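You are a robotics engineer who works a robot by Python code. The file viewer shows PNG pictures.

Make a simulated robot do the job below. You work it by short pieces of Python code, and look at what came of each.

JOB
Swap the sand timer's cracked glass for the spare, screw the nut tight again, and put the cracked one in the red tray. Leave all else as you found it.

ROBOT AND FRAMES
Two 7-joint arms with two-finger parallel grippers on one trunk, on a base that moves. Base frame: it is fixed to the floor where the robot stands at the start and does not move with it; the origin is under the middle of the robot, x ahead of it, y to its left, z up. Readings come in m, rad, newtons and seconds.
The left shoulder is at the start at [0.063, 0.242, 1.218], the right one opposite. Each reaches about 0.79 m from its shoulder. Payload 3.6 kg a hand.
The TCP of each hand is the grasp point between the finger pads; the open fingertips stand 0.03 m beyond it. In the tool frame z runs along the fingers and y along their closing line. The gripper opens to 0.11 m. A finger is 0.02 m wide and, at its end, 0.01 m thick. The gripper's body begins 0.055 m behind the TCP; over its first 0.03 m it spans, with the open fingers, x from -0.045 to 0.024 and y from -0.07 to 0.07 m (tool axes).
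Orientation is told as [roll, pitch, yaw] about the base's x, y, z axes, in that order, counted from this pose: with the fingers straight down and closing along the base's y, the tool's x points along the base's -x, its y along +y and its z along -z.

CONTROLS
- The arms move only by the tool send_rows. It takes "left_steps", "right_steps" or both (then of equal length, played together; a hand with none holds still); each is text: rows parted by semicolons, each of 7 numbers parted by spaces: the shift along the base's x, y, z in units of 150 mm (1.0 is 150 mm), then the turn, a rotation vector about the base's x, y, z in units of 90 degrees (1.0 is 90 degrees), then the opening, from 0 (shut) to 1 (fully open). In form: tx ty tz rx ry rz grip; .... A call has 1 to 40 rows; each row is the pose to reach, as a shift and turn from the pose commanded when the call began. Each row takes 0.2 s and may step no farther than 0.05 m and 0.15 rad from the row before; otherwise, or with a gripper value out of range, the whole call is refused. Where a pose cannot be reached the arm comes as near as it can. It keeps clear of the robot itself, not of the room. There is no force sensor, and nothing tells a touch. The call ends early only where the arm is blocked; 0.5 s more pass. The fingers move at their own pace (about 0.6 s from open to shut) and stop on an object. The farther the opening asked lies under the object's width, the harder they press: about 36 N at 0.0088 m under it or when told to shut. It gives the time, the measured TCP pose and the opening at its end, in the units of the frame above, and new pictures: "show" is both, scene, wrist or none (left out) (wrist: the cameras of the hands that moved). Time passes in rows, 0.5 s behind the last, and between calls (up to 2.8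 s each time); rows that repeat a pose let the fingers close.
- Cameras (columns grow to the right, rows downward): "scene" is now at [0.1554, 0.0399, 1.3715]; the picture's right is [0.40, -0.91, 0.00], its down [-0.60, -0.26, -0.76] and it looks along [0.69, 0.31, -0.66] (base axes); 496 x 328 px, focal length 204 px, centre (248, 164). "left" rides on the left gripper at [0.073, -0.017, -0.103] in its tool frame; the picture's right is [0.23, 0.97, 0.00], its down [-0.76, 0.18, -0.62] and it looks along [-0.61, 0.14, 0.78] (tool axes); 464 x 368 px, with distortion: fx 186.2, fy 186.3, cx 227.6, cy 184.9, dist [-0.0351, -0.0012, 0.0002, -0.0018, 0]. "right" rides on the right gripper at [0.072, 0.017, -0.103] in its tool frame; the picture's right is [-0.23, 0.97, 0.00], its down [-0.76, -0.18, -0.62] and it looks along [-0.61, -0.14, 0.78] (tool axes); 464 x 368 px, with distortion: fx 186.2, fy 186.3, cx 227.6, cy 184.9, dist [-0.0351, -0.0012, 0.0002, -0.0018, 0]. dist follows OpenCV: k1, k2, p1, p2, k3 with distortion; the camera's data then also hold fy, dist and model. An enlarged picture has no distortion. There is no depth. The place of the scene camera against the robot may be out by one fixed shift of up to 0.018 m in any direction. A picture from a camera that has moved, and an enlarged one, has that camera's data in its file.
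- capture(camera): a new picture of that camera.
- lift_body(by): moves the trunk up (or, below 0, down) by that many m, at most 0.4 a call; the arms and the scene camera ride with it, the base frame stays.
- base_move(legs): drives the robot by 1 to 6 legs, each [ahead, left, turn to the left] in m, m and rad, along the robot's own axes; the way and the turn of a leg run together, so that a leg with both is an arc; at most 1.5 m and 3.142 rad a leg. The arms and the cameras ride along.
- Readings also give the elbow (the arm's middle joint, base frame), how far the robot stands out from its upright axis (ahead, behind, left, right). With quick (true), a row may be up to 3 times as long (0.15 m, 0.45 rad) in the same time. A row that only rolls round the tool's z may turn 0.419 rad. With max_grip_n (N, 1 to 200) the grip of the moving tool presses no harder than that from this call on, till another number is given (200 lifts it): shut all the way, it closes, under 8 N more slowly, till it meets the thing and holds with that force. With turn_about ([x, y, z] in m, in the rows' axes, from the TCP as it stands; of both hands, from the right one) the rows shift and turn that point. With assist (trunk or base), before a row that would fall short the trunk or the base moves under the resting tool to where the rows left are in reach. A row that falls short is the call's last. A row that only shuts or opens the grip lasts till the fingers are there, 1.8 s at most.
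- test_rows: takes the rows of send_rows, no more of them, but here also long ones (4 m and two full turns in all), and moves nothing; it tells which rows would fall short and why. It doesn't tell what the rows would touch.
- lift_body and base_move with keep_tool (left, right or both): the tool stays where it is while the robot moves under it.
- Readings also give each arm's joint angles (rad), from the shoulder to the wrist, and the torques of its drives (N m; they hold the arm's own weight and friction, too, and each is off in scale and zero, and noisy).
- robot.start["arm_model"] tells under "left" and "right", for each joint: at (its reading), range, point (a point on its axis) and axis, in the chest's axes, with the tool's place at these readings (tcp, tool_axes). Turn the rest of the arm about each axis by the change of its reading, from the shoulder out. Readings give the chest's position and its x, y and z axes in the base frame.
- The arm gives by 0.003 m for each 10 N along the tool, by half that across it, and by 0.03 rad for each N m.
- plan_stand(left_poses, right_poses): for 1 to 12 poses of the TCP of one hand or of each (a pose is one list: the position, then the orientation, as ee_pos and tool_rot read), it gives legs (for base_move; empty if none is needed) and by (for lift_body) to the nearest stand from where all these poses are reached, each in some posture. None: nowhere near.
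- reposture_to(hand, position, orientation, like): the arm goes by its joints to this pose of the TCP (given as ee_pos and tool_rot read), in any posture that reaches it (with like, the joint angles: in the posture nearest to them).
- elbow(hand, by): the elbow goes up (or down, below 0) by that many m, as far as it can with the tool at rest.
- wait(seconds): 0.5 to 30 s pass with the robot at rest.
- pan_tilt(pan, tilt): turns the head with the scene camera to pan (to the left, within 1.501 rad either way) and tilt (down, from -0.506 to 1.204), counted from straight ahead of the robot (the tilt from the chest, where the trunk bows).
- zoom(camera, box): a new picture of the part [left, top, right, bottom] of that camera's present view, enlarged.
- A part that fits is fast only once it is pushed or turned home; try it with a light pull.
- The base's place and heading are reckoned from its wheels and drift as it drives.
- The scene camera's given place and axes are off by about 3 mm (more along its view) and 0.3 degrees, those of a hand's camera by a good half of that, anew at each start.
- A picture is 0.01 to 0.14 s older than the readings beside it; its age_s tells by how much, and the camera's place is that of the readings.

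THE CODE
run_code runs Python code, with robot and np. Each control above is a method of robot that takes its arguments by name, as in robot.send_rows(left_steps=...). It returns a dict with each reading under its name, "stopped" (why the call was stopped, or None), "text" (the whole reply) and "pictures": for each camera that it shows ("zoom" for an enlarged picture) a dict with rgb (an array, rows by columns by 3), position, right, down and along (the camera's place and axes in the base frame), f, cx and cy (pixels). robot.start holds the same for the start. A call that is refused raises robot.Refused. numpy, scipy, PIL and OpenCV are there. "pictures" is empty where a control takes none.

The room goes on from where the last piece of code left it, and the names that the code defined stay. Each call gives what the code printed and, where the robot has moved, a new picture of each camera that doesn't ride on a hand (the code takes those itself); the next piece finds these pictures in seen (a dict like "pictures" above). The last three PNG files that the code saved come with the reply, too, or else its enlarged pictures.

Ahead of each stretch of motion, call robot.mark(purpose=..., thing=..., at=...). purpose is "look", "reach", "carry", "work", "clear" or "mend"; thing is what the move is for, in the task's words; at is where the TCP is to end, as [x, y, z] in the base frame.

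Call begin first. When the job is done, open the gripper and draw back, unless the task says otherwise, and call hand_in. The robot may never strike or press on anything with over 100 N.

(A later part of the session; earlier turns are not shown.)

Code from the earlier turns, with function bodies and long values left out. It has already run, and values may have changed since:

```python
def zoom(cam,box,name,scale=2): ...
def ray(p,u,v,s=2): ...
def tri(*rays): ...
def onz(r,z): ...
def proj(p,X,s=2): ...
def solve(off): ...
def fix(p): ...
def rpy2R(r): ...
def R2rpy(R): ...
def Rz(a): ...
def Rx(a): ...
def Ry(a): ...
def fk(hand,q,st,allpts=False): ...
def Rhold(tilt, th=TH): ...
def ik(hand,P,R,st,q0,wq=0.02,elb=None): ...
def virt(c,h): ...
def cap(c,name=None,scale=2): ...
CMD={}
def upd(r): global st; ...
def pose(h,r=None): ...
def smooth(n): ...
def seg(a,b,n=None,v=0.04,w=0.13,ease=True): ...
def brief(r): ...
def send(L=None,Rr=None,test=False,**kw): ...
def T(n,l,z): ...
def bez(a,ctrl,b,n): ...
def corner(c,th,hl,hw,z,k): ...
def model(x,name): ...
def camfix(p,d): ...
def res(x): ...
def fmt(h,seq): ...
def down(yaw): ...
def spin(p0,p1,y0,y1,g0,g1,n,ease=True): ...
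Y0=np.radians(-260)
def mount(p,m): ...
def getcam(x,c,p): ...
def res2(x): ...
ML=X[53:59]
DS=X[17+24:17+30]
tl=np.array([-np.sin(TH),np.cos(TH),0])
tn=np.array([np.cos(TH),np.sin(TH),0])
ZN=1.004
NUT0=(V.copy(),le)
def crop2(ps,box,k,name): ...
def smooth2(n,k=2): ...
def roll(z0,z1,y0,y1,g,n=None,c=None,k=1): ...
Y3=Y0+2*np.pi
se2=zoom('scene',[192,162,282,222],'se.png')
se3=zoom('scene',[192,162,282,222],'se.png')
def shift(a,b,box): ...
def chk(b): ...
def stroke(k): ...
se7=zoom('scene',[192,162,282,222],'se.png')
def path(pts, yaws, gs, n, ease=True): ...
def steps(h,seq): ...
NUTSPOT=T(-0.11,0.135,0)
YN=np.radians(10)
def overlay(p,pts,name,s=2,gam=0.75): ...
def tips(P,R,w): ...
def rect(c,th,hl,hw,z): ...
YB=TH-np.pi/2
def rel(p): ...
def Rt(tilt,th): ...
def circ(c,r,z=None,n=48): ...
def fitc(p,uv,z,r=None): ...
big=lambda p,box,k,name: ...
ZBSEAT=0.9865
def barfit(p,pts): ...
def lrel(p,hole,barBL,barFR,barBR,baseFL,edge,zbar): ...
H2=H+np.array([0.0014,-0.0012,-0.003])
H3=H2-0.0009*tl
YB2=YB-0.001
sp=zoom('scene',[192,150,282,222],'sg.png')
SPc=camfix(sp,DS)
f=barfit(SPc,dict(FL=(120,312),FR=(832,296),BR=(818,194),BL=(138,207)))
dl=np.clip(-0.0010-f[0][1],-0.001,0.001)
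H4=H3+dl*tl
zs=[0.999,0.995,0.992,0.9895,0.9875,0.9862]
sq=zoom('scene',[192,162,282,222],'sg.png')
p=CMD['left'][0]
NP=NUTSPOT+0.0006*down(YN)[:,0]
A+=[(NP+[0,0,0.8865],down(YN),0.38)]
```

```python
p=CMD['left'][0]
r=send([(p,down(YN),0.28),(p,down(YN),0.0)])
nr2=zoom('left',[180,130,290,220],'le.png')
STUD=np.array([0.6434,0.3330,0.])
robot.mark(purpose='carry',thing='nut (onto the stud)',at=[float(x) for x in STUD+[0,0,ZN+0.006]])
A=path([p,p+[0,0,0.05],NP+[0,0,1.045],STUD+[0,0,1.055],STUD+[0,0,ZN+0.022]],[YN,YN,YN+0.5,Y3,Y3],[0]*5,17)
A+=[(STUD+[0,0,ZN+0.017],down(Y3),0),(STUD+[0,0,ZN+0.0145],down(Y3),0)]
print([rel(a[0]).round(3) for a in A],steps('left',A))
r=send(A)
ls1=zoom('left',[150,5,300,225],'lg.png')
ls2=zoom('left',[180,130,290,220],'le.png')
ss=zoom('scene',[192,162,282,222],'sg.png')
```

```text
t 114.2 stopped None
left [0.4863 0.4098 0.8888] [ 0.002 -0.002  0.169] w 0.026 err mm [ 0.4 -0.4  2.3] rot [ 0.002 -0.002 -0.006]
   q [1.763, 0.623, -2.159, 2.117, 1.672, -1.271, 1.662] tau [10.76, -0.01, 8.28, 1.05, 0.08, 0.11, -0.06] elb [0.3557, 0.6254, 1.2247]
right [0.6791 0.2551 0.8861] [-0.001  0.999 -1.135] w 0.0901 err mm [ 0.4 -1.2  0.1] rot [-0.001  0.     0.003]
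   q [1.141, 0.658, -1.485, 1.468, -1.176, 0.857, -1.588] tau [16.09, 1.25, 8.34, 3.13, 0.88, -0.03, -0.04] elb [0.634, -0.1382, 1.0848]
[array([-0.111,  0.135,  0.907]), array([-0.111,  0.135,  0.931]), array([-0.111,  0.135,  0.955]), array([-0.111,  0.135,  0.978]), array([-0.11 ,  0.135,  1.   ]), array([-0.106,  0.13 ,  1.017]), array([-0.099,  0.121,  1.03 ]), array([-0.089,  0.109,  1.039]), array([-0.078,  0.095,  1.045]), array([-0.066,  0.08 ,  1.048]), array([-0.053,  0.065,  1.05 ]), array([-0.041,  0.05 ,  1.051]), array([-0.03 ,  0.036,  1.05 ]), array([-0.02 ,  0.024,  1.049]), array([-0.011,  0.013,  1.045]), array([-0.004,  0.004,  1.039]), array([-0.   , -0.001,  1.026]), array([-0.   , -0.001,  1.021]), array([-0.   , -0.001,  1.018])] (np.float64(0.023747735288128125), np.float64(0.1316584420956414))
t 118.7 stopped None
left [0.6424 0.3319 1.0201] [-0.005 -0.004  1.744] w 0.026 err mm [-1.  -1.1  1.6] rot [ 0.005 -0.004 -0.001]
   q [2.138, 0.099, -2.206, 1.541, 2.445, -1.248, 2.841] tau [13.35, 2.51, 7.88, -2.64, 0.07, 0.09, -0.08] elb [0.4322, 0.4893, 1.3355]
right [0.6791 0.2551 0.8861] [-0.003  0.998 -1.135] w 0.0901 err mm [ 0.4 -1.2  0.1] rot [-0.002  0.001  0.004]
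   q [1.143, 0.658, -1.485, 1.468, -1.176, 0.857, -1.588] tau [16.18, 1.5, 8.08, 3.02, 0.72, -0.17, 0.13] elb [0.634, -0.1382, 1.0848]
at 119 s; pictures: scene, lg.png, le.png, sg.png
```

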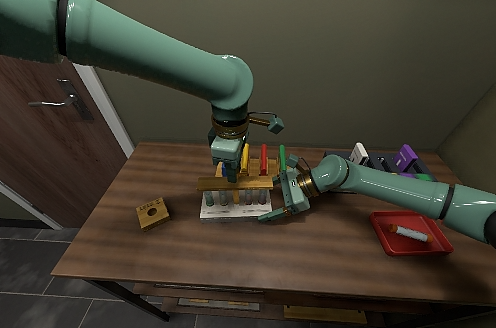

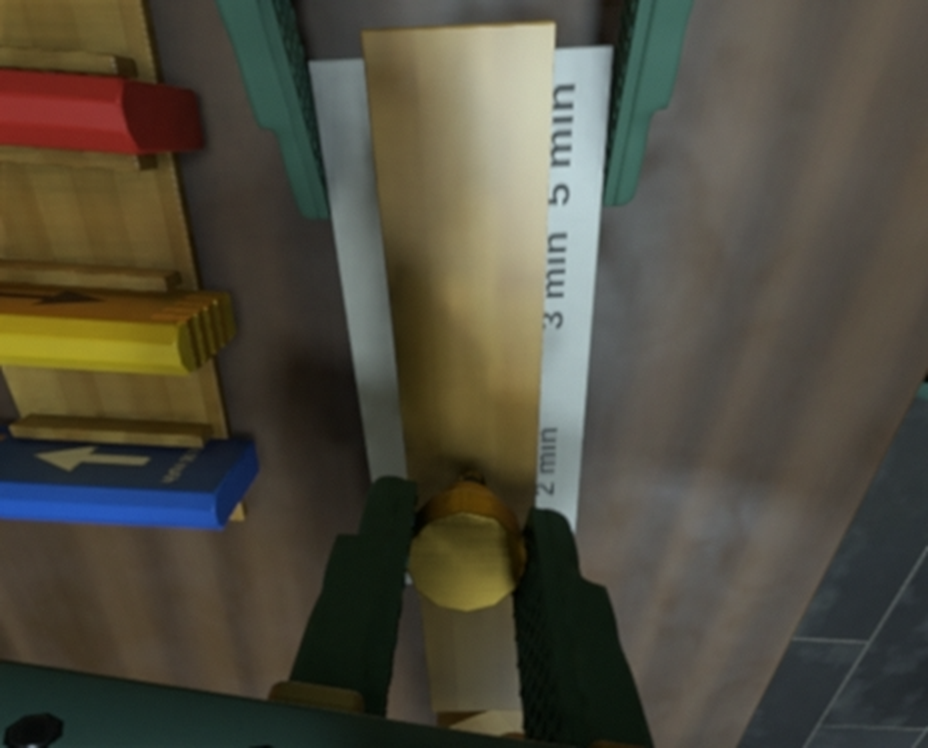

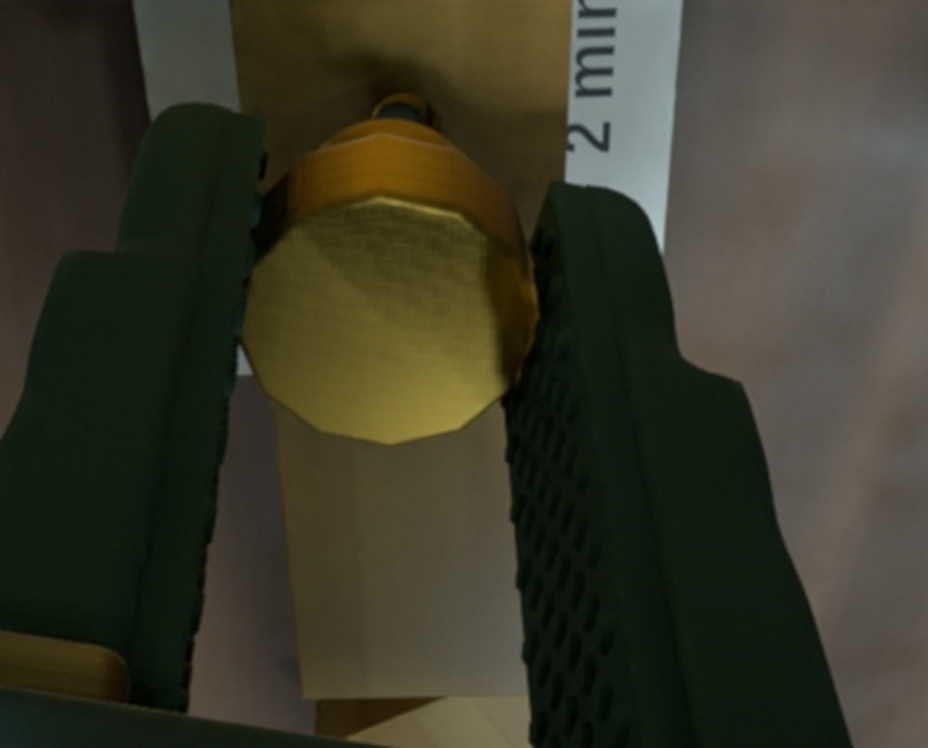

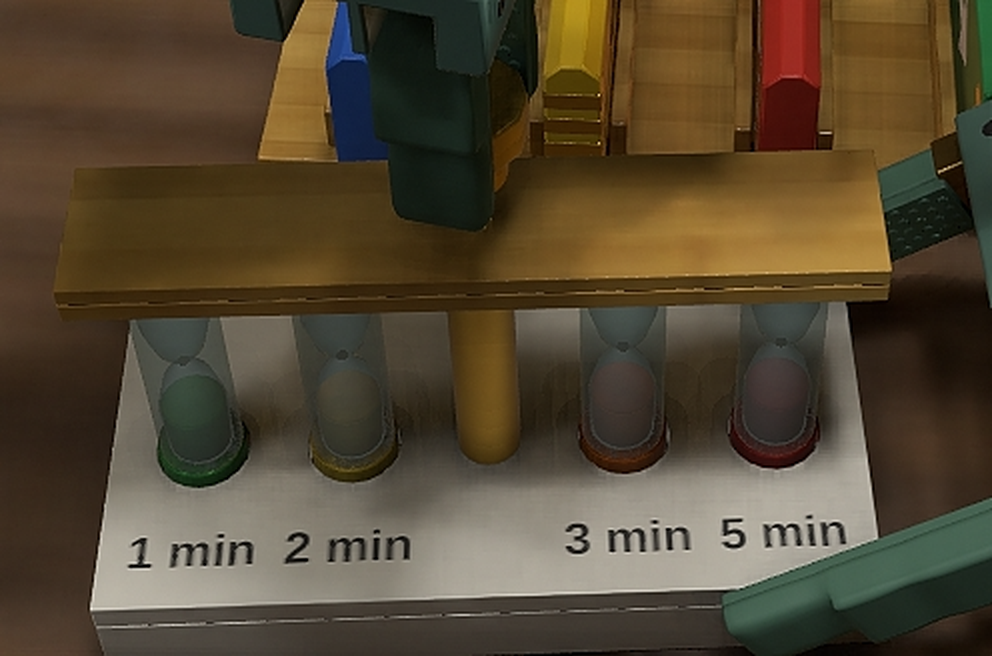

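```python
LS1=mount(ls1,ML);LS2=mount(ls2,ML)
crop2([ls2],(130,25,270,115),8,'c1.png')
B=[rel(onz(ray(LS1,*p),0.9685)) for p in [(362,30),(556,21)]]+[rel(onz(ray(LS2,303,698),0.9685))]
print(B,'len',np.linalg.norm(B[0]-B[2]),'w',np.linalg.norm(B[0]-B[1]),'ctr',(B[1]+B[2])/2)
vs=[(381,197),(459,211),(519,259),(389,444),(320,433),(268,395),(463,429),(303,212)]
for z in (1.0063,1.0075,1.009):
    c,rr,e=fitc(LS2,vs,z);print(z,rel(c),rr,e)
V0=[(383,193),(461,207),(521,257),(391,441),(320,431),(266,391),(463,427),(303,209)]
for z in (0.9918,0.993,0.9945):
    c,rr,e=fitc(mount(NUT0[1],ML),V0,z);print('ref',z,rel(c),rr,e)
Q=mount(NUT0[1],ML)
print('ref bar edges',[rel(onz(ray(Q,*p),0.9685)) for p in [(193,0),(204,100),(571,0),(564,180),(276,725),(242,430)]])
print('now bar edges',[rel(onz(ray(LS2,*p),0.9685)) for p in [(231,0),(240,110),(571,0),(566,180),(303,698),(274,405)]])
print('tcp',rel(pose('left')[0]))
```

```text
[array([ 0.016 , -0.092 ,  0.9685]), array([-0.0194, -0.092 ,  0.9685]), array([0.0162, 0.0901, 0.9685])] len 0.1821076575371447 w 0.0354031740674607 ctr [-0.0016 -0.0009  0.9685]
1.0063 [0.0001 0.0004 1.0063] 0.013549708630979157 0.0002621454674160157
1.0075 [ 0.0001 -0.0004  1.0075] 0.013409347962649313 0.0002594299175191269
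1.009 [ 0.     -0.0014  1.009 ] 0.013233897127237135 0.0002560354801521645
ref 0.9918 [-0.0006  0.0014  0.9918] 0.013830874507389025 0.0002644676453121327
ref 0.993 [-0.0006  0.0006  0.993 ] 0.013690527502783715 0.0002617839944196853
ref 0.9945 [-0.0007 -0.0003  0.9945] 0.013515093747027147 0.0002584294308074237
ref bar edges [array([ 0.0172, -0.0206,  0.9685]), array([ 0.0173, -0.0104,  0.9685]), array([-0.0188, -0.0195,  0.9685]), array([-0.0188, -0.0003,  0.9685]), array([0.0177, 0.0815, 0.9685]), array([0.0175, 0.0309, 0.9685])]
now bar edges [array([ 0.0161, -0.0155,  0.9685]), array([ 0.0164, -0.0031,  0.9685]), array([-0.019 , -0.0144,  0.9685]), array([-0.0192,  0.0064,  0.9685]), array([0.0162, 0.0901, 0.9685]), array([0.016 , 0.0368, 0.9685])]
tcp [-0.0015 -0.0016  1.0201]
at 119 s; pictures: c1.png
```

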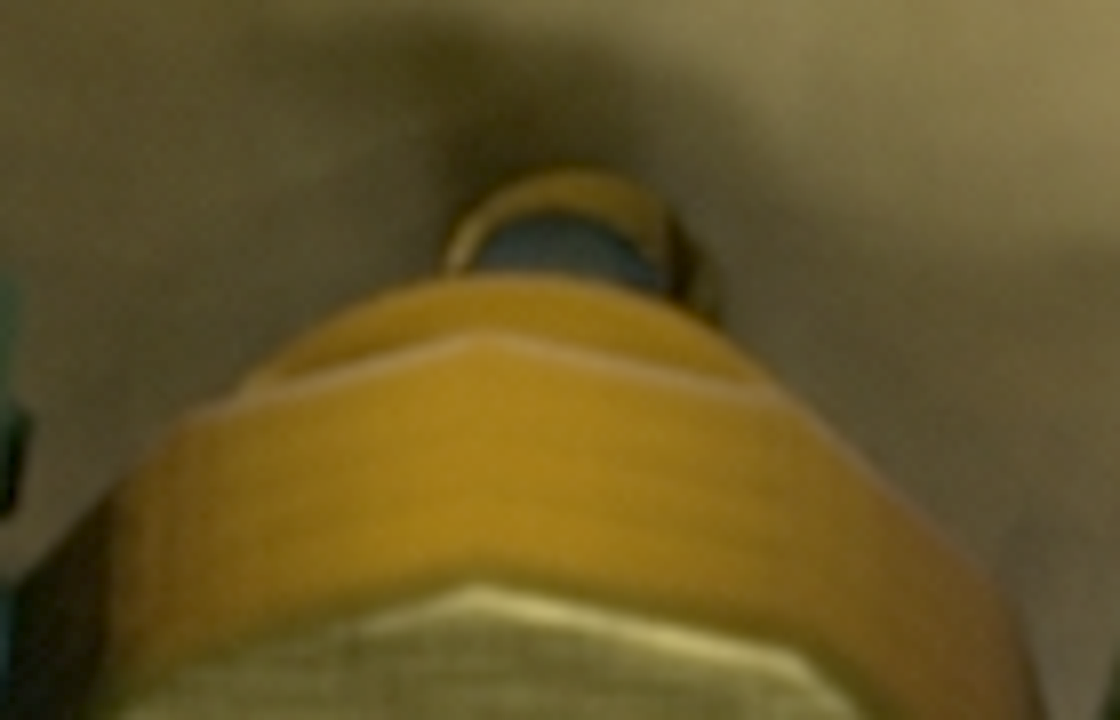

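```python
c8=lambda pts:[((130+u/8)*2,(25+v/8)*2) for u,v in pts]
for z in (0.983,0.984):
    c,rr,e=fitc(LS2,c8([(250,388),(330,320),(430,281),(520,274),(620,292),(700,335),(770,388)]),z);print('neck',rel(c),rr,e)
c,rr,e=fitc(LS2,c8([(475,265),(505,228),(560,212),(620,232),(655,275)]),0.9695,0.003);print('stud',rel(c),rr,e)
STUD=STUD-0.0012*tn-0.0003*tl
r=send([(STUD+[0,0,ZN+0.0135],down(Y3),0),(STUD+[0,0,ZN+0.012],down(Y3),0)])
ls3=zoom('left',[180,130,290,220],'le.png')
ss2=zoom('scene',[192,162,282,222],'sg.png')
crop2([ls3],(130,25,270,115),8,'c1.png')
print('text shift',shift(ls2,ls3,(283,5,345,85)))
```

```text
neck [ 0.0003 -0.0004  0.983 ] 0.008303028237471716 0.00010146565028611859
neck [ 0.0003 -0.001   0.984 ] 0.00824335515079008 0.00010073642613766913
stud [-0.0009 -0.0008  0.9695] 0.003 0.00019307038042949568
t 119.5 stopped None
left [0.643  0.3324 1.0174] [-0.005 -0.004  1.744] w 0.026 err mm [0.6 0.2 1.4] rot [ 0.005 -0.004 -0.001]
   q [2.135, 0.098, -2.208, 1.546, 2.438, -1.239, 2.845] tau [13.05, 1.83, 7.6, -2.45, 0.0, 0.18, -0.03] elb [0.436, 0.4881, 1.3363]
right [0.6791 0.2551 0.8861] [-0.003  0.998 -1.135] w 0.0901 err mm [ 0.4 -1.2  0.1] rot [-0.002  0.001  0.004]
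   q [1.143, 0.658, -1.485, 1.468, -1.176, 0.857, -1.588] tau [16.08, 1.21, 8.23, 2.78, 0.84, -0.1, 0.03] elb [0.634, -0.1382, 1.0848]
text shift [-2.91  4.66]
at 120 s; pictures: scene, le.png, sg.png, c1.png
```

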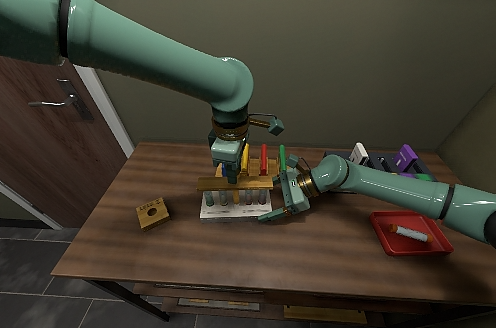

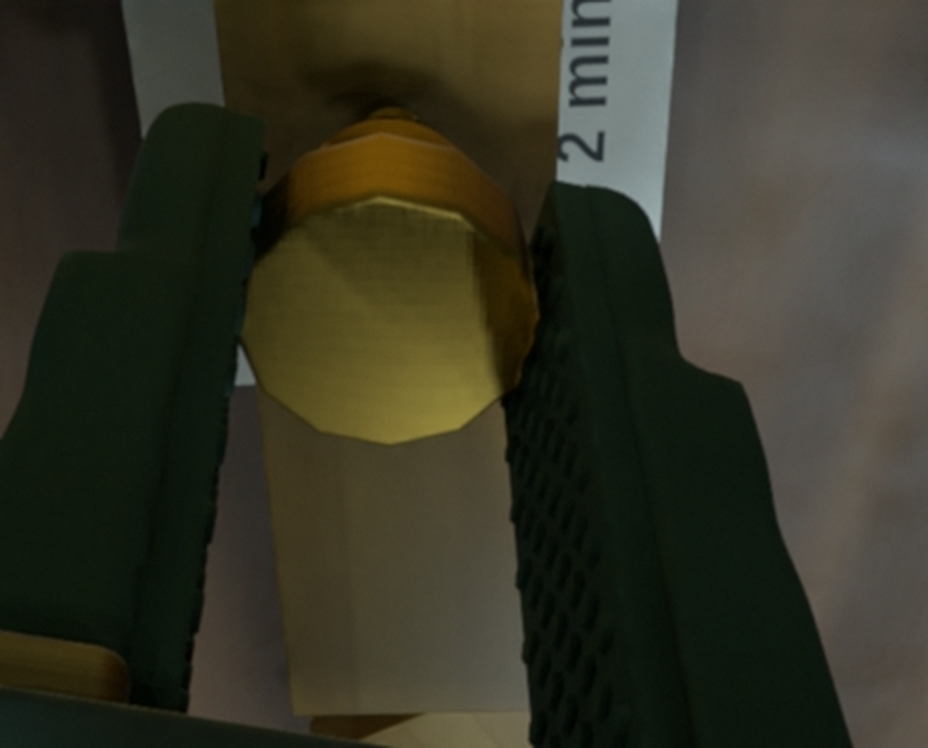

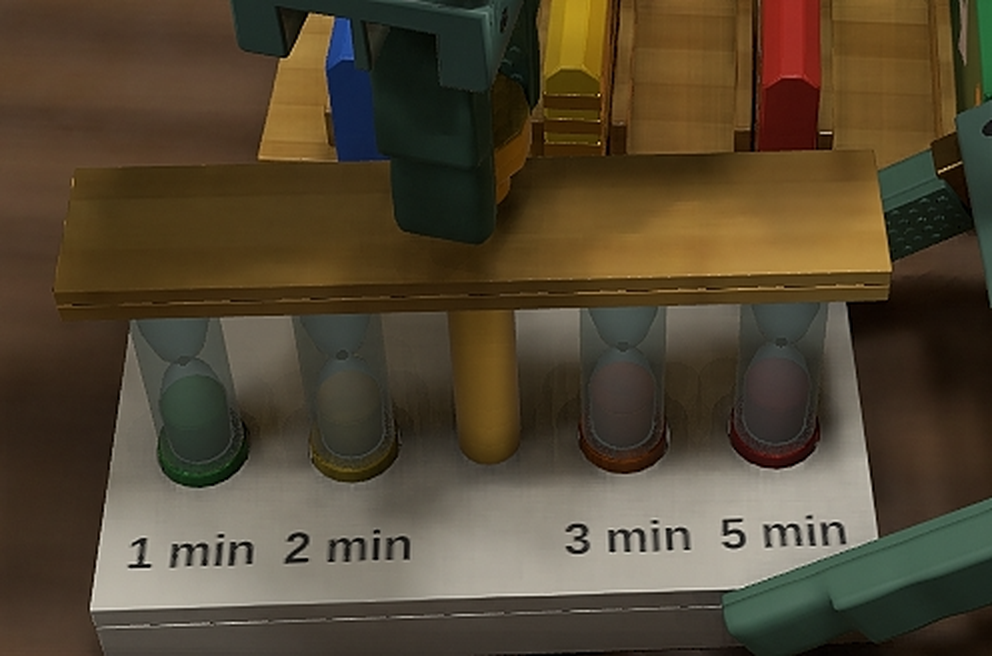

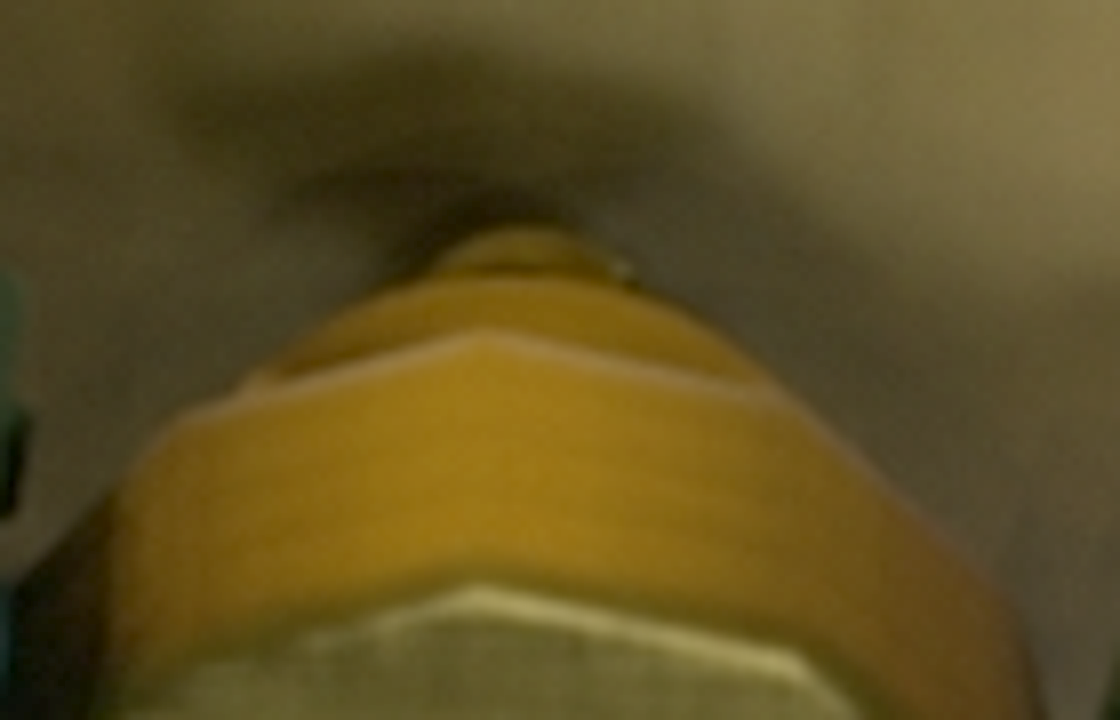

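```python
robot.mark(purpose='work',thing='nut (screw on)',at=[float(x) for x in STUD+[0,0,ZN]])
r=send([(STUD+[0,0,ZN+dz],down(Y3),0) for dz in (0.010,0.0075,0.0055,0.004,0.0035)])
ls4=zoom('left',[180,130,290,220],'le.png')
ss3=zoom('scene',[192,162,282,222],'sg.png')
crop2([se3,se7,ss3],(215,40,295,160),6,'cmp.png');chk(se7);chk(ss3)
```

```text
t 120.6 stopped None
left [0.6427 0.3316 1.009 ] [-0.005 -0.002  1.744] w 0.026 err mm [ 0.3 -0.6  1.5] rot [ 0.003 -0.005 -0.001]
   q [2.119, 0.094, -2.215, 1.545, 2.421, -1.223, 2.847] tau [12.25, 2.27, 7.5, -2.47, 0.09, 0.06, -0.08] elb [0.4363, 0.4912, 1.3333]
right [0.6791 0.2551 0.8861] [-0.003  0.998 -1.133] w 0.0901 err mm [ 0.4 -1.2  0.1] rot [-0.002  0.001  0.006]
   q [1.143, 0.658, -1.485, 1.468, -1.176, 0.859, -1.59] tau [16.05, 1.38, 8.4, 2.78, 0.83, 0.02, -0.03] elb [0.6347, -0.1364, 1.0818]
[0.3565 0.1853 1.362 ] rack [-0.15 -1.07] barL [-1.48 -2.15] textL [-0.92 -0.85] textR [-0.3  -0.56] barR [ 0.1  -1.09] nut [-0.62 -4.63] finger [ 0.94 -4.48]
[0.3554 0.1851 1.3638] rack [-0.15  0.01] barL [6.39 1.64] textL [0.65 1.54] textR [0.89 0.24] barR [1.1  1.56] nut [ 0.35 -2.09] finger [ 0.42 -1.89]
at 121 s; pictures: scene, le.png, sg.png, cmp.png
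```

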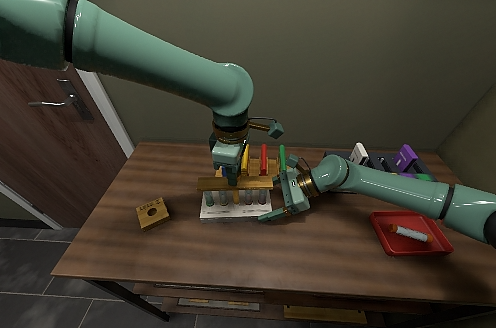

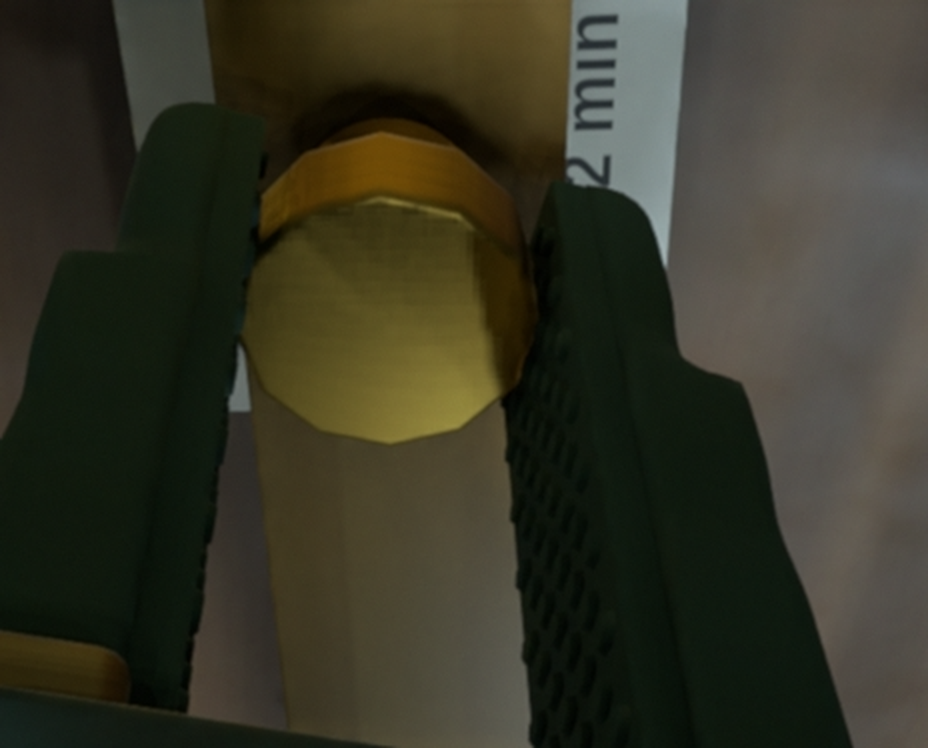

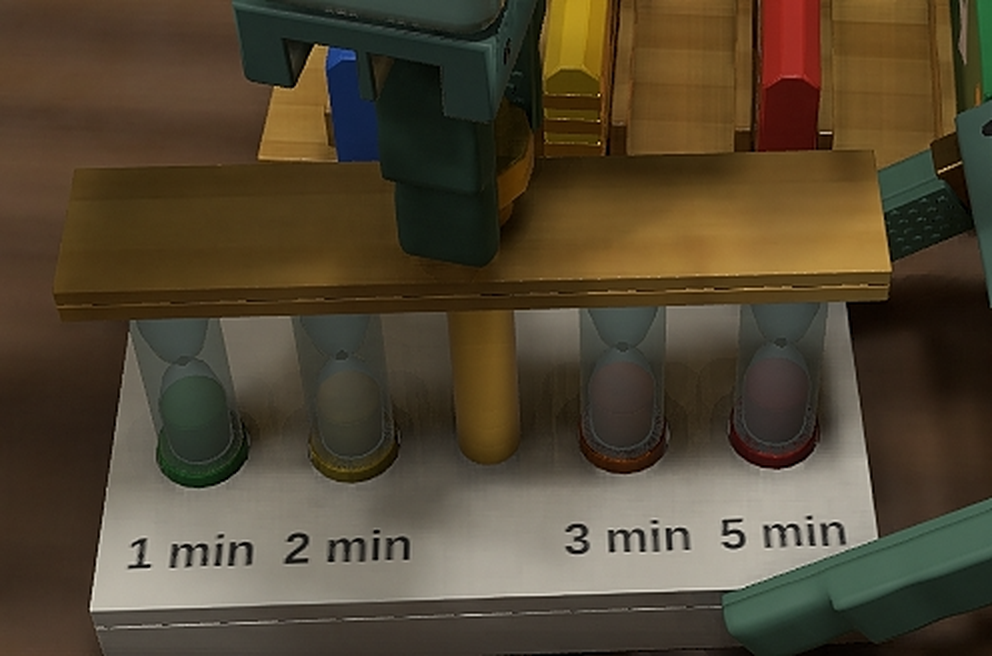

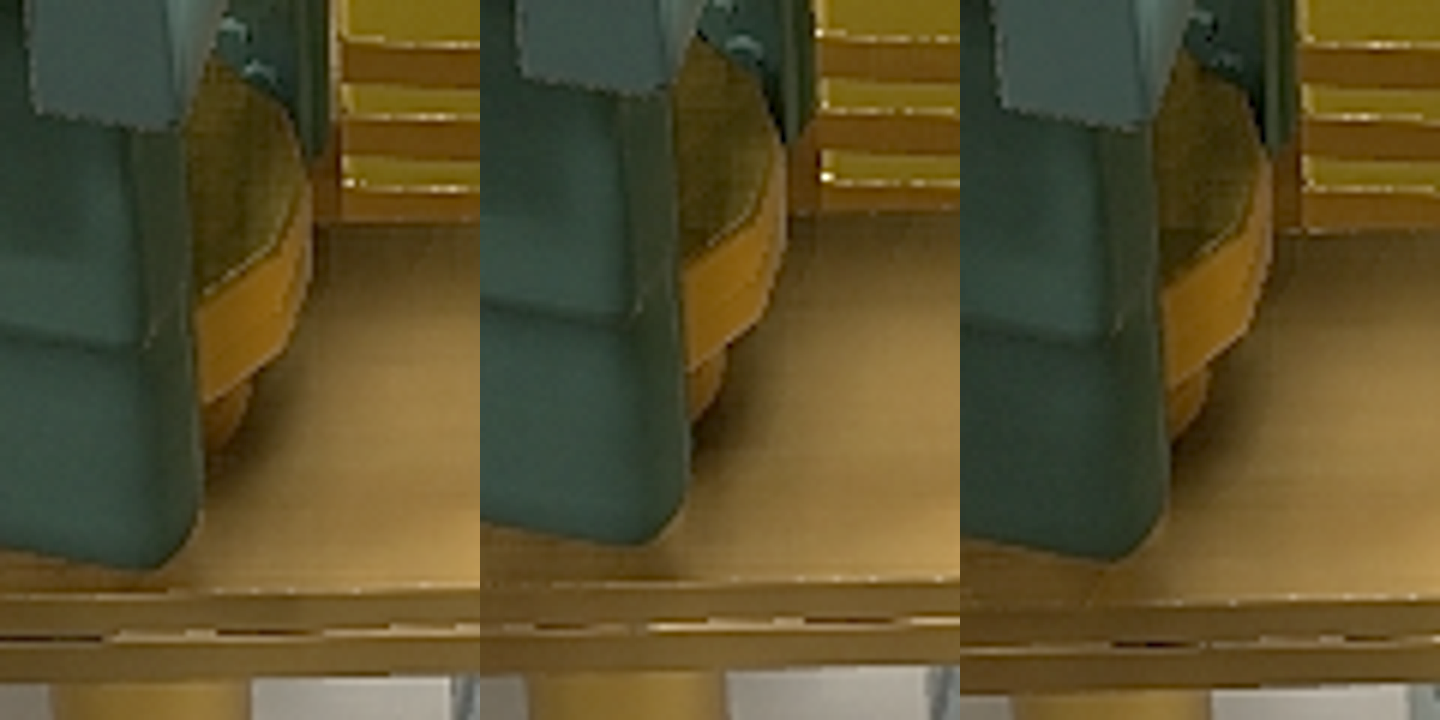

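```python
STUD=STUD+0.0002*tn
r=send(roll(ZN+0.0032,ZN+0.0016,Y3,Y0,0,c=STUD,k=3))
ls5=zoom('left',[180,130,290,220],'le.png')
ss4=zoom('scene',[192,162,282,222],'sg.png')
crop2([se3,ss3,ss4],(215,40,295,160),6,'cmp.png');chk(ss4)
```

```text
t 124.8 stopped None
left [0.6426 0.332  1.0095] [-0.004 -0.002  1.741] w 0.026 err mm [-0.  -0.3  3.9] rot [ 0.003 -0.004 -0.004]
   q [1.304, 0.175, -1.115, 1.541, 2.112, -2.47, -2.779] tau [11.36, -1.53, 7.65, 2.03, 0.21, 0.17, -0.1] elb [0.4308, 0.512, 1.1131]
right [0.679  0.2549 0.8861] [-0.003  0.999 -1.133] w 0.0901 err mm [ 0.3 -1.4  0.1] rot [-0.002  0.001  0.006]
   q [1.141, 0.658, -1.484, 1.466, -1.175, 0.86, -1.593] tau [16.3, 1.44, 8.09, 3.37, 0.73, -0.61, 0.32] elb [0.6347, -0.1364, 1.0818]
[0.3552 0.1851 1.3638] rack [ 0.03 -0.07] barL [1.41 1.81] textL [1.39 1.86] textR [1.54 0.4 ] barR [1.73 1.63] nut [ 1.19 -0.51] finger [ 1.61 -0.15]
at 125 s; pictures: scene, le.png, sg.png, cmp.png
```

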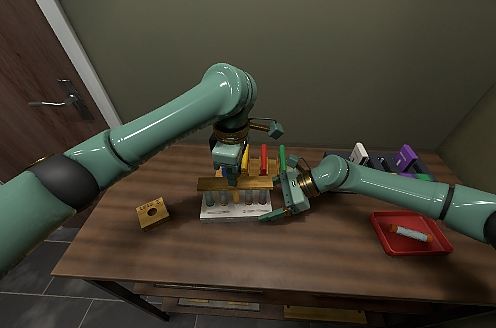

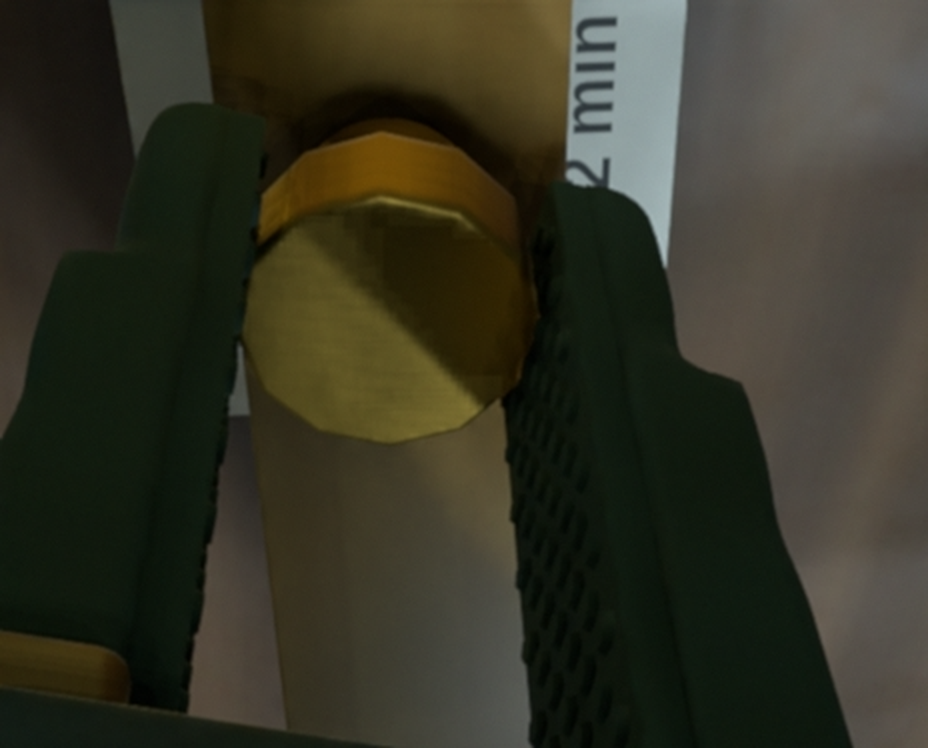

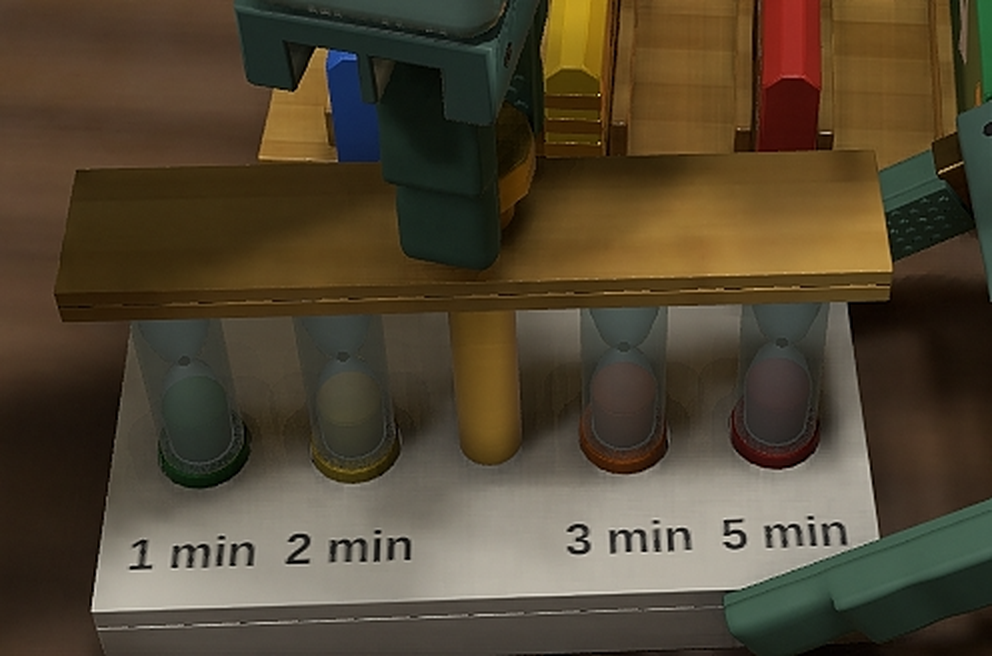

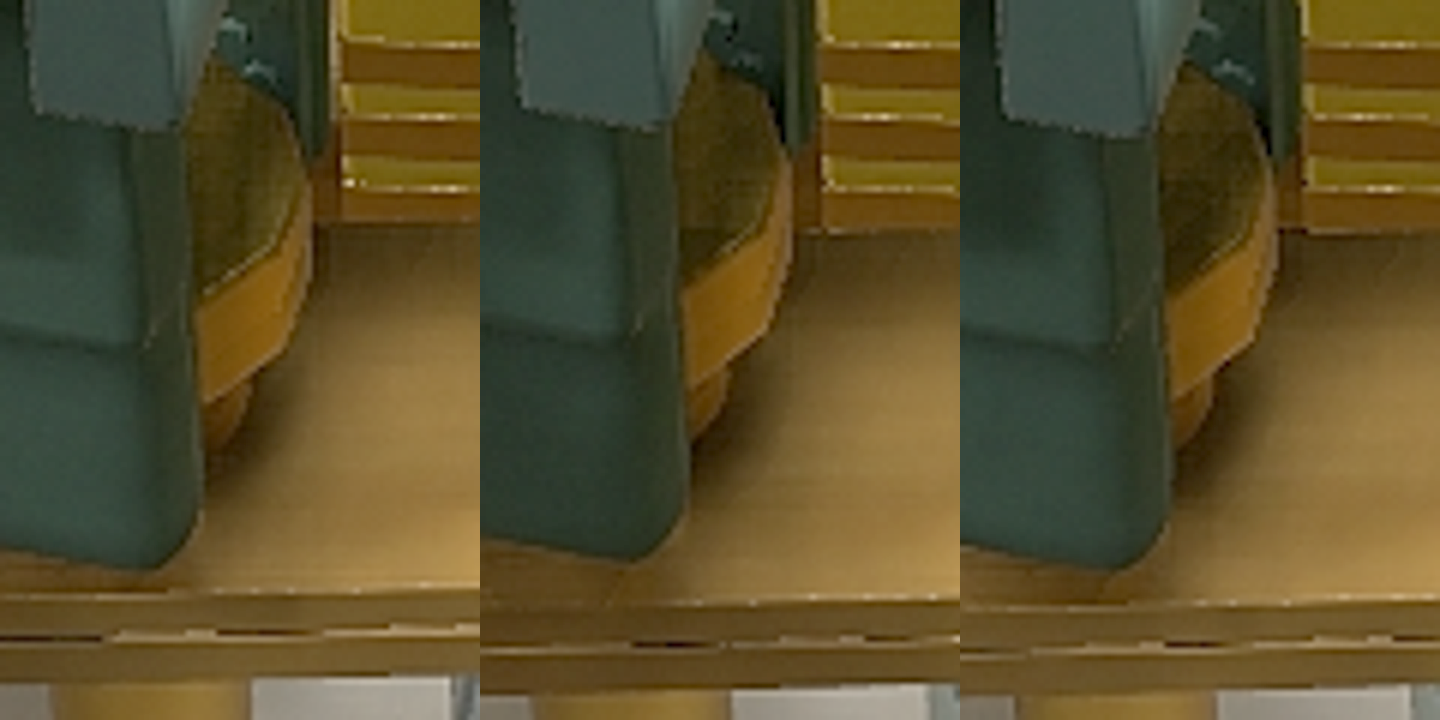

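```python
STUD=STUD-0.0002*tl
def regrip(h,y_from=Y0,y_to=Y3):
    p,R,g=CMD['left']
    A=[(p,R,0.36)]+roll(p[2],ZN+h,y_from,y_to,0.36,c=STUD,k=2)
    return A+[(A[-1][0],A[-1][1],0.36),(A[-1][0],A[-1][1],0.0)]
for h in (0.003,0.002):
    r=send(regrip(h))
    r=send(roll(ZN+h,ZN+h-0.0015,Y3,Y0,0,c=STUD,k=2))
    s_=zoom('scene',[192,162,282,222],'sg.png');chk(s_)
    if r['stopped'] or abs(r['left_joint torques'][6])>0.25: break
ls5=zoom('left',[180,130,290,220],'le.png')
crop2([se2,ss4,s_],(215,40,295,160),6,'cmp.png')
```

```text
t 129.7 stopped None
left [0.6428 0.3318 1.0098] [0.001 0.001 1.75 ] w 0.026 err mm [ 0.1 -0.3  2.8] rot [-0.001  0.001  0.005]
   q [2.089, 0.106, -2.183, 1.536, 2.4, -1.258, 2.873] tau [12.61, 1.89, 7.71, -2.15, 0.06, 0.17, -0.09] elb [0.4377, 0.4941, 1.3256]
right [0.679  0.2549 0.8861] [-0.003  0.999 -1.133] w 0.0901 err mm [ 0.3 -1.4  0.1] rot [-0.002  0.001  0.006]
   q [1.138, 0.654, -1.484, 1.459, -1.173, 0.862, -1.599] tau [16.64, 0.95, 8.41, 3.0, 0.91, -0.04, -0.04] elb [0.6346, -0.1382, 1.0843]
t 133.7 stopped None
left [0.6429 0.3319 1.0084] [0.    0.003 1.743] w 0.026 err mm [ 0.2 -0.2  2.9] rot [-0.003 -0.001 -0.002]
   q [1.299, 0.173, -1.108, 1.543, 2.114, -2.48, -2.772] tau [12.19, -0.38, 8.57, 2.06, 0.12, -0.09, -0.09] elb [0.4312, 0.5133, 1.1121]
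right [0.6792 0.2548 0.8862] [-0.003  0.999 -1.133] w 0.0901 err mm [ 0.5 -1.5  0.2] rot [-0.002  0.001  0.006]
   q [1.143, 0.658, -1.484, 1.468, -1.175, 0.86, -1.592] tau [15.62, 1.25, 8.66, 3.03, 0.98, -0.12, -0.13] elb [0.6352, -0.1417, 1.0838]
[0.3557 0.1847 1.3634] rack [-0.42 -0.22] barL [0.5 1.6] textL [0.78 1.81] textR [1.1  0.24] barR [1.26 1.27] nut [0.39 0.68] finger [1.36 0.63]
t 139.0 stopped None
left [0.6428 0.3319 1.0084] [-0.002 -0.003  1.749] w 0.026 err mm [ 0.1 -0.2  2.4] rot [ 0.003 -0.001  0.004]
   q [2.11, 0.098, -2.204, 1.541, 2.416, -1.237, 2.859] tau [12.32, 1.35, 7.71, -1.87, 0.28, 0.17, -0.07] elb [0.4404, 0.4905, 1.3301]
right [0.679  0.2548 0.8862] [-0.003  0.999 -1.133] w 0.0901 err mm [ 0.3 -1.5  0.2] rot [-0.002  0.001  0.006]
   q [1.145, 0.66, -1.485, 1.471, -1.176, 0.859, -1.588] tau [16.44, 1.2, 8.01, 3.05, 0.67, -0.35, 0.25] elb [0.6352, -0.1417, 1.0838]
t 142.9 stopped None
left [0.6413 0.3316 1.0075] [0.    0.002 1.743] w 0.026 err mm [-1.4 -0.5  3. ] rot [-0.002 -0.    -0.002]
   q [1.3, 0.175, -1.112, 1.541, 2.112, -2.471, -2.78] tau [12.8, 0.16, 8.82, 2.1, -0.24, -0.28, -0.1] elb [0.4285, 0.5098, 1.1088]
right [0.679  0.255  0.8862] [-0.003  0.999 -1.133] w 0.0901 err mm [ 0.3 -1.3  0.2] rot [-0.002  0.001  0.006]
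   q [1.143, 0.658, -1.484, 1.468, -1.175, 0.862, -1.592] tau [15.79, 1.6, 8.4, 3.05, 0.91, -0.11, -0.01] elb [0.6367, -0.1394, 1.0825]
[0.3554 0.1848 1.3631] rack [-0.2  -0.83] barL [0.56 1.36] textL [0.82 1.5 ] textR [ 1.21 -0.1 ] barR [1.32 0.85] nut [0.77 1.21] finger [1.25 1.39]
at 143 s; pictures: scene, sg.png, le.png, cmp.png
```

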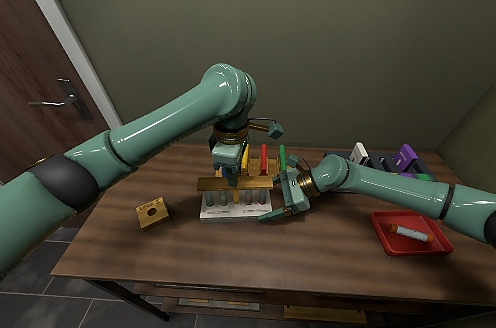

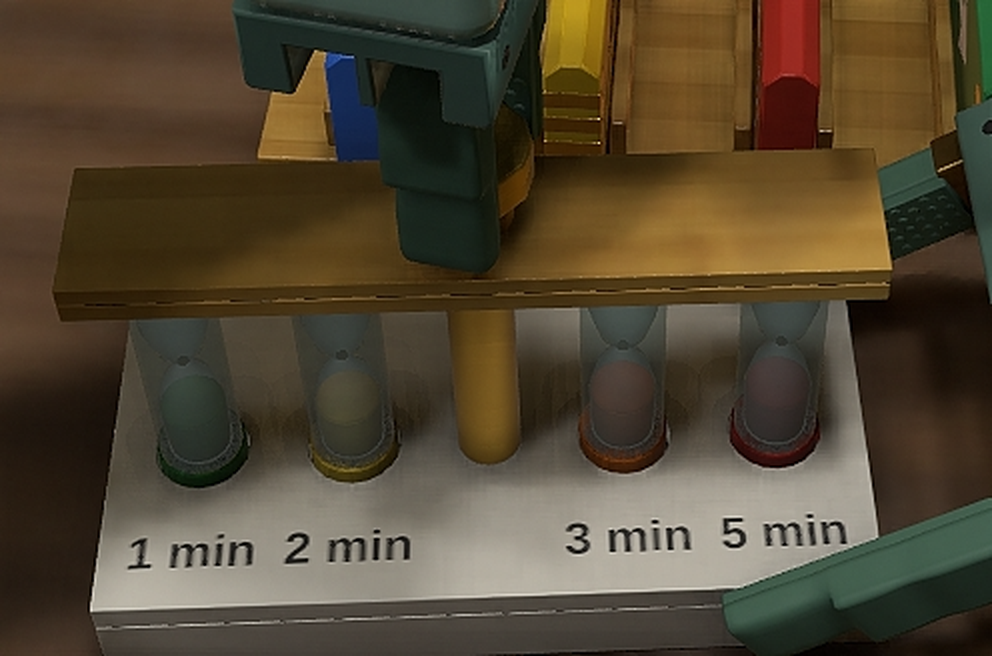

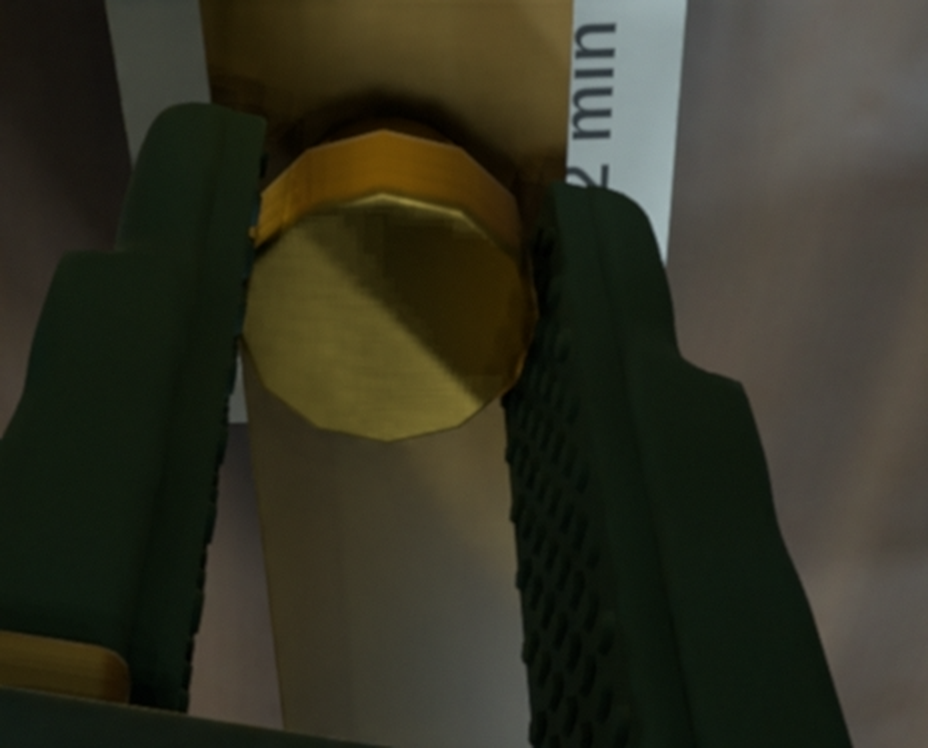

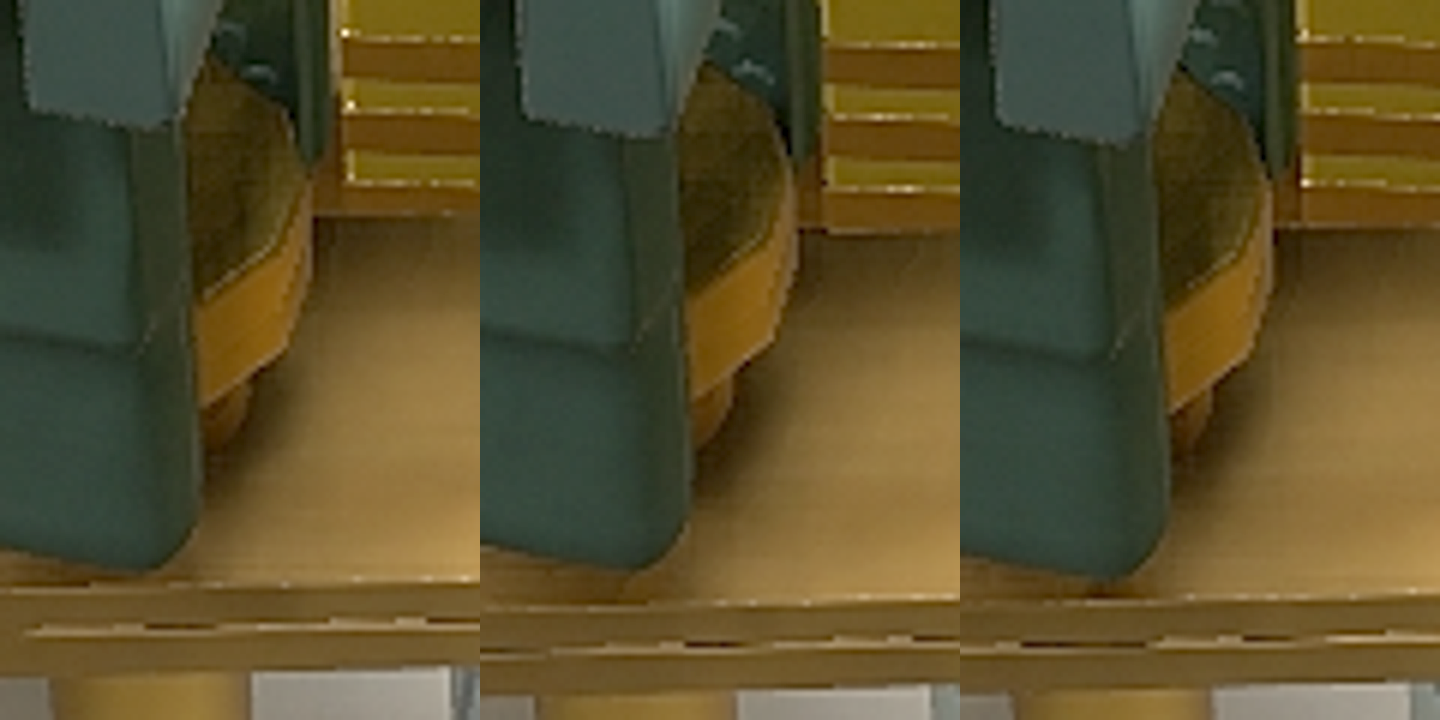

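```python
r=send(regrip(0.001))
y=Y3-np.radians(270)
r=send(roll(ZN+0.001,ZN+0.0001,Y3,y,0,c=STUD,k=2))
def tq(r): return r['left_joint torques'][6]
print('tq',tq(r))
while abs(tq(r)+0.07)<0.12 and y>Y0+0.01 and not r['stopped']:
    y2=y-np.radians(45)
    r=send(roll(ZN,ZN,y,y2,0,n=4,c=STUD,k=1));y=y2
    print('yaw',np.degrees(y),'tq',tq(r))
s_=zoom('scene',[192,162,282,222],'sg.png');chk(s_)
ls6=zoom('left',[180,130,290,220],'le.png')
```

```text
t 148.0 stopped None
left [0.6424 0.3309 1.0062] [0.002 0.001 1.746] w 0.0261 err mm [-0.3 -1.2  1.2] rot [-0.001  0.002  0.001]
   q [2.101, 0.103, -2.194, 1.539, 2.409, -1.246, 2.864] tau [12.89, 1.73, 8.24, -2.02, 0.14, 0.16, -0.05] elb [0.438, 0.494, 1.3262]
right [0.6789 0.2549 0.8862] [-0.003  0.999 -1.133] w 0.0901 err mm [ 0.2 -1.4  0.2] rot [-0.002  0.001  0.006]
   q [1.145, 0.66, -1.484, 1.471, -1.175, 0.86, -1.588] tau [15.8, 1.48, 8.56, 2.95, 0.75, -0.67, 0.17] elb [0.6366, -0.1385, 1.0825]
t 151.2 stopped None
left [0.6436 0.3322 1.0056] [-0.004  0.001 -2.972] w 0.0261 err mm [0.9 0.1 1.5] rot [ 0.004 -0.    -0.005]
   q [1.485, 0.234, -1.363, 1.539, 2.098, -2.136, -1.37] tau [13.16, -0.59, 10.54, 2.16, 0.43, 0.24, -0.1] elb [0.4353, 0.5293, 1.1589]
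right [0.6792 0.2548 0.8862] [-0.001  1.001 -1.131] w 0.0901 err mm [ 0.5 -1.5  0.2] rot [0.001 0.001 0.007]
   q [1.147, 0.66, -1.485, 1.471, -1.176, 0.862, -1.59] tau [16.28, 1.48, 7.98, 2.93, 0.64, -0.6, 0.37] elb [0.6366, -0.1385, 1.0825]
tq -0.1
t 152.4 stopped None
left [0.6434 0.3316 1.0061] [-0.005  0.001  2.529] w 0.0261 err mm [ 0.7 -0.5  2.1] rot [ 0.004 -0.004 -0.002]
   q [1.398, 0.211, -1.246, 1.541, 2.091, -2.281, -2.084] tau [13.23, -1.49, 10.39, 2.05, 0.26, 0.15, -0.09] elb [0.4373, 0.5233, 1.1373]
right [0.6791 0.2549 0.8862] [-0.001  1.001 -1.131] w 0.0901 err mm [ 0.4 -1.4  0.2] rot [0.001 0.001 0.007]
   q [1.147, 0.66, -1.485, 1.47, -1.176, 0.862, -1.59] tau [15.52, 1.33, 8.69, 2.93, 0.93, -0.39, -0.02] elb [0.6366, -0.1385, 1.0825]
yaw -215.0 tq -0.09
t 153.5 stopped None
left [0.6429 0.3315 1.006 ] [-0.003 -0.002  1.744] w 0.0261 err mm [ 0.2 -0.6  2. ] rot [ 0.002 -0.003 -0.001]
   q [1.297, 0.173, -1.114, 1.545, 2.103, -2.47, -2.773] tau [13.25, -1.85, 9.4, 2.81, 0.27, 0.11, -0.12] elb [0.4315, 0.5101, 1.1117]
right [0.679  0.2549 0.8862] [-0.002  1.002 -1.13 ] w 0.0901 err mm [ 0.3 -1.4  0.2] rot [0.001 0.002 0.008]
   q [1.143, 0.66, -1.484, 1.468, -1.175, 0.862, -1.593] tau [15.98, 1.16, 8.64, 2.6, 0.88, -0.26, 0.0] elb [0.6366, -0.1385, 1.0825]
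yaw -260.0 tq -0.12
[0.3557 0.1853 1.363 ] rack [ 0.11 -0.74] barL [1.06 1.69] textL [1.41 2.08] textR [1.9 0.3] barR [2.27 1.33] nut [1.65 3.3 ] finger [2.73 4.67]
at 154 s; pictures: scene, sg.png, le.png
```

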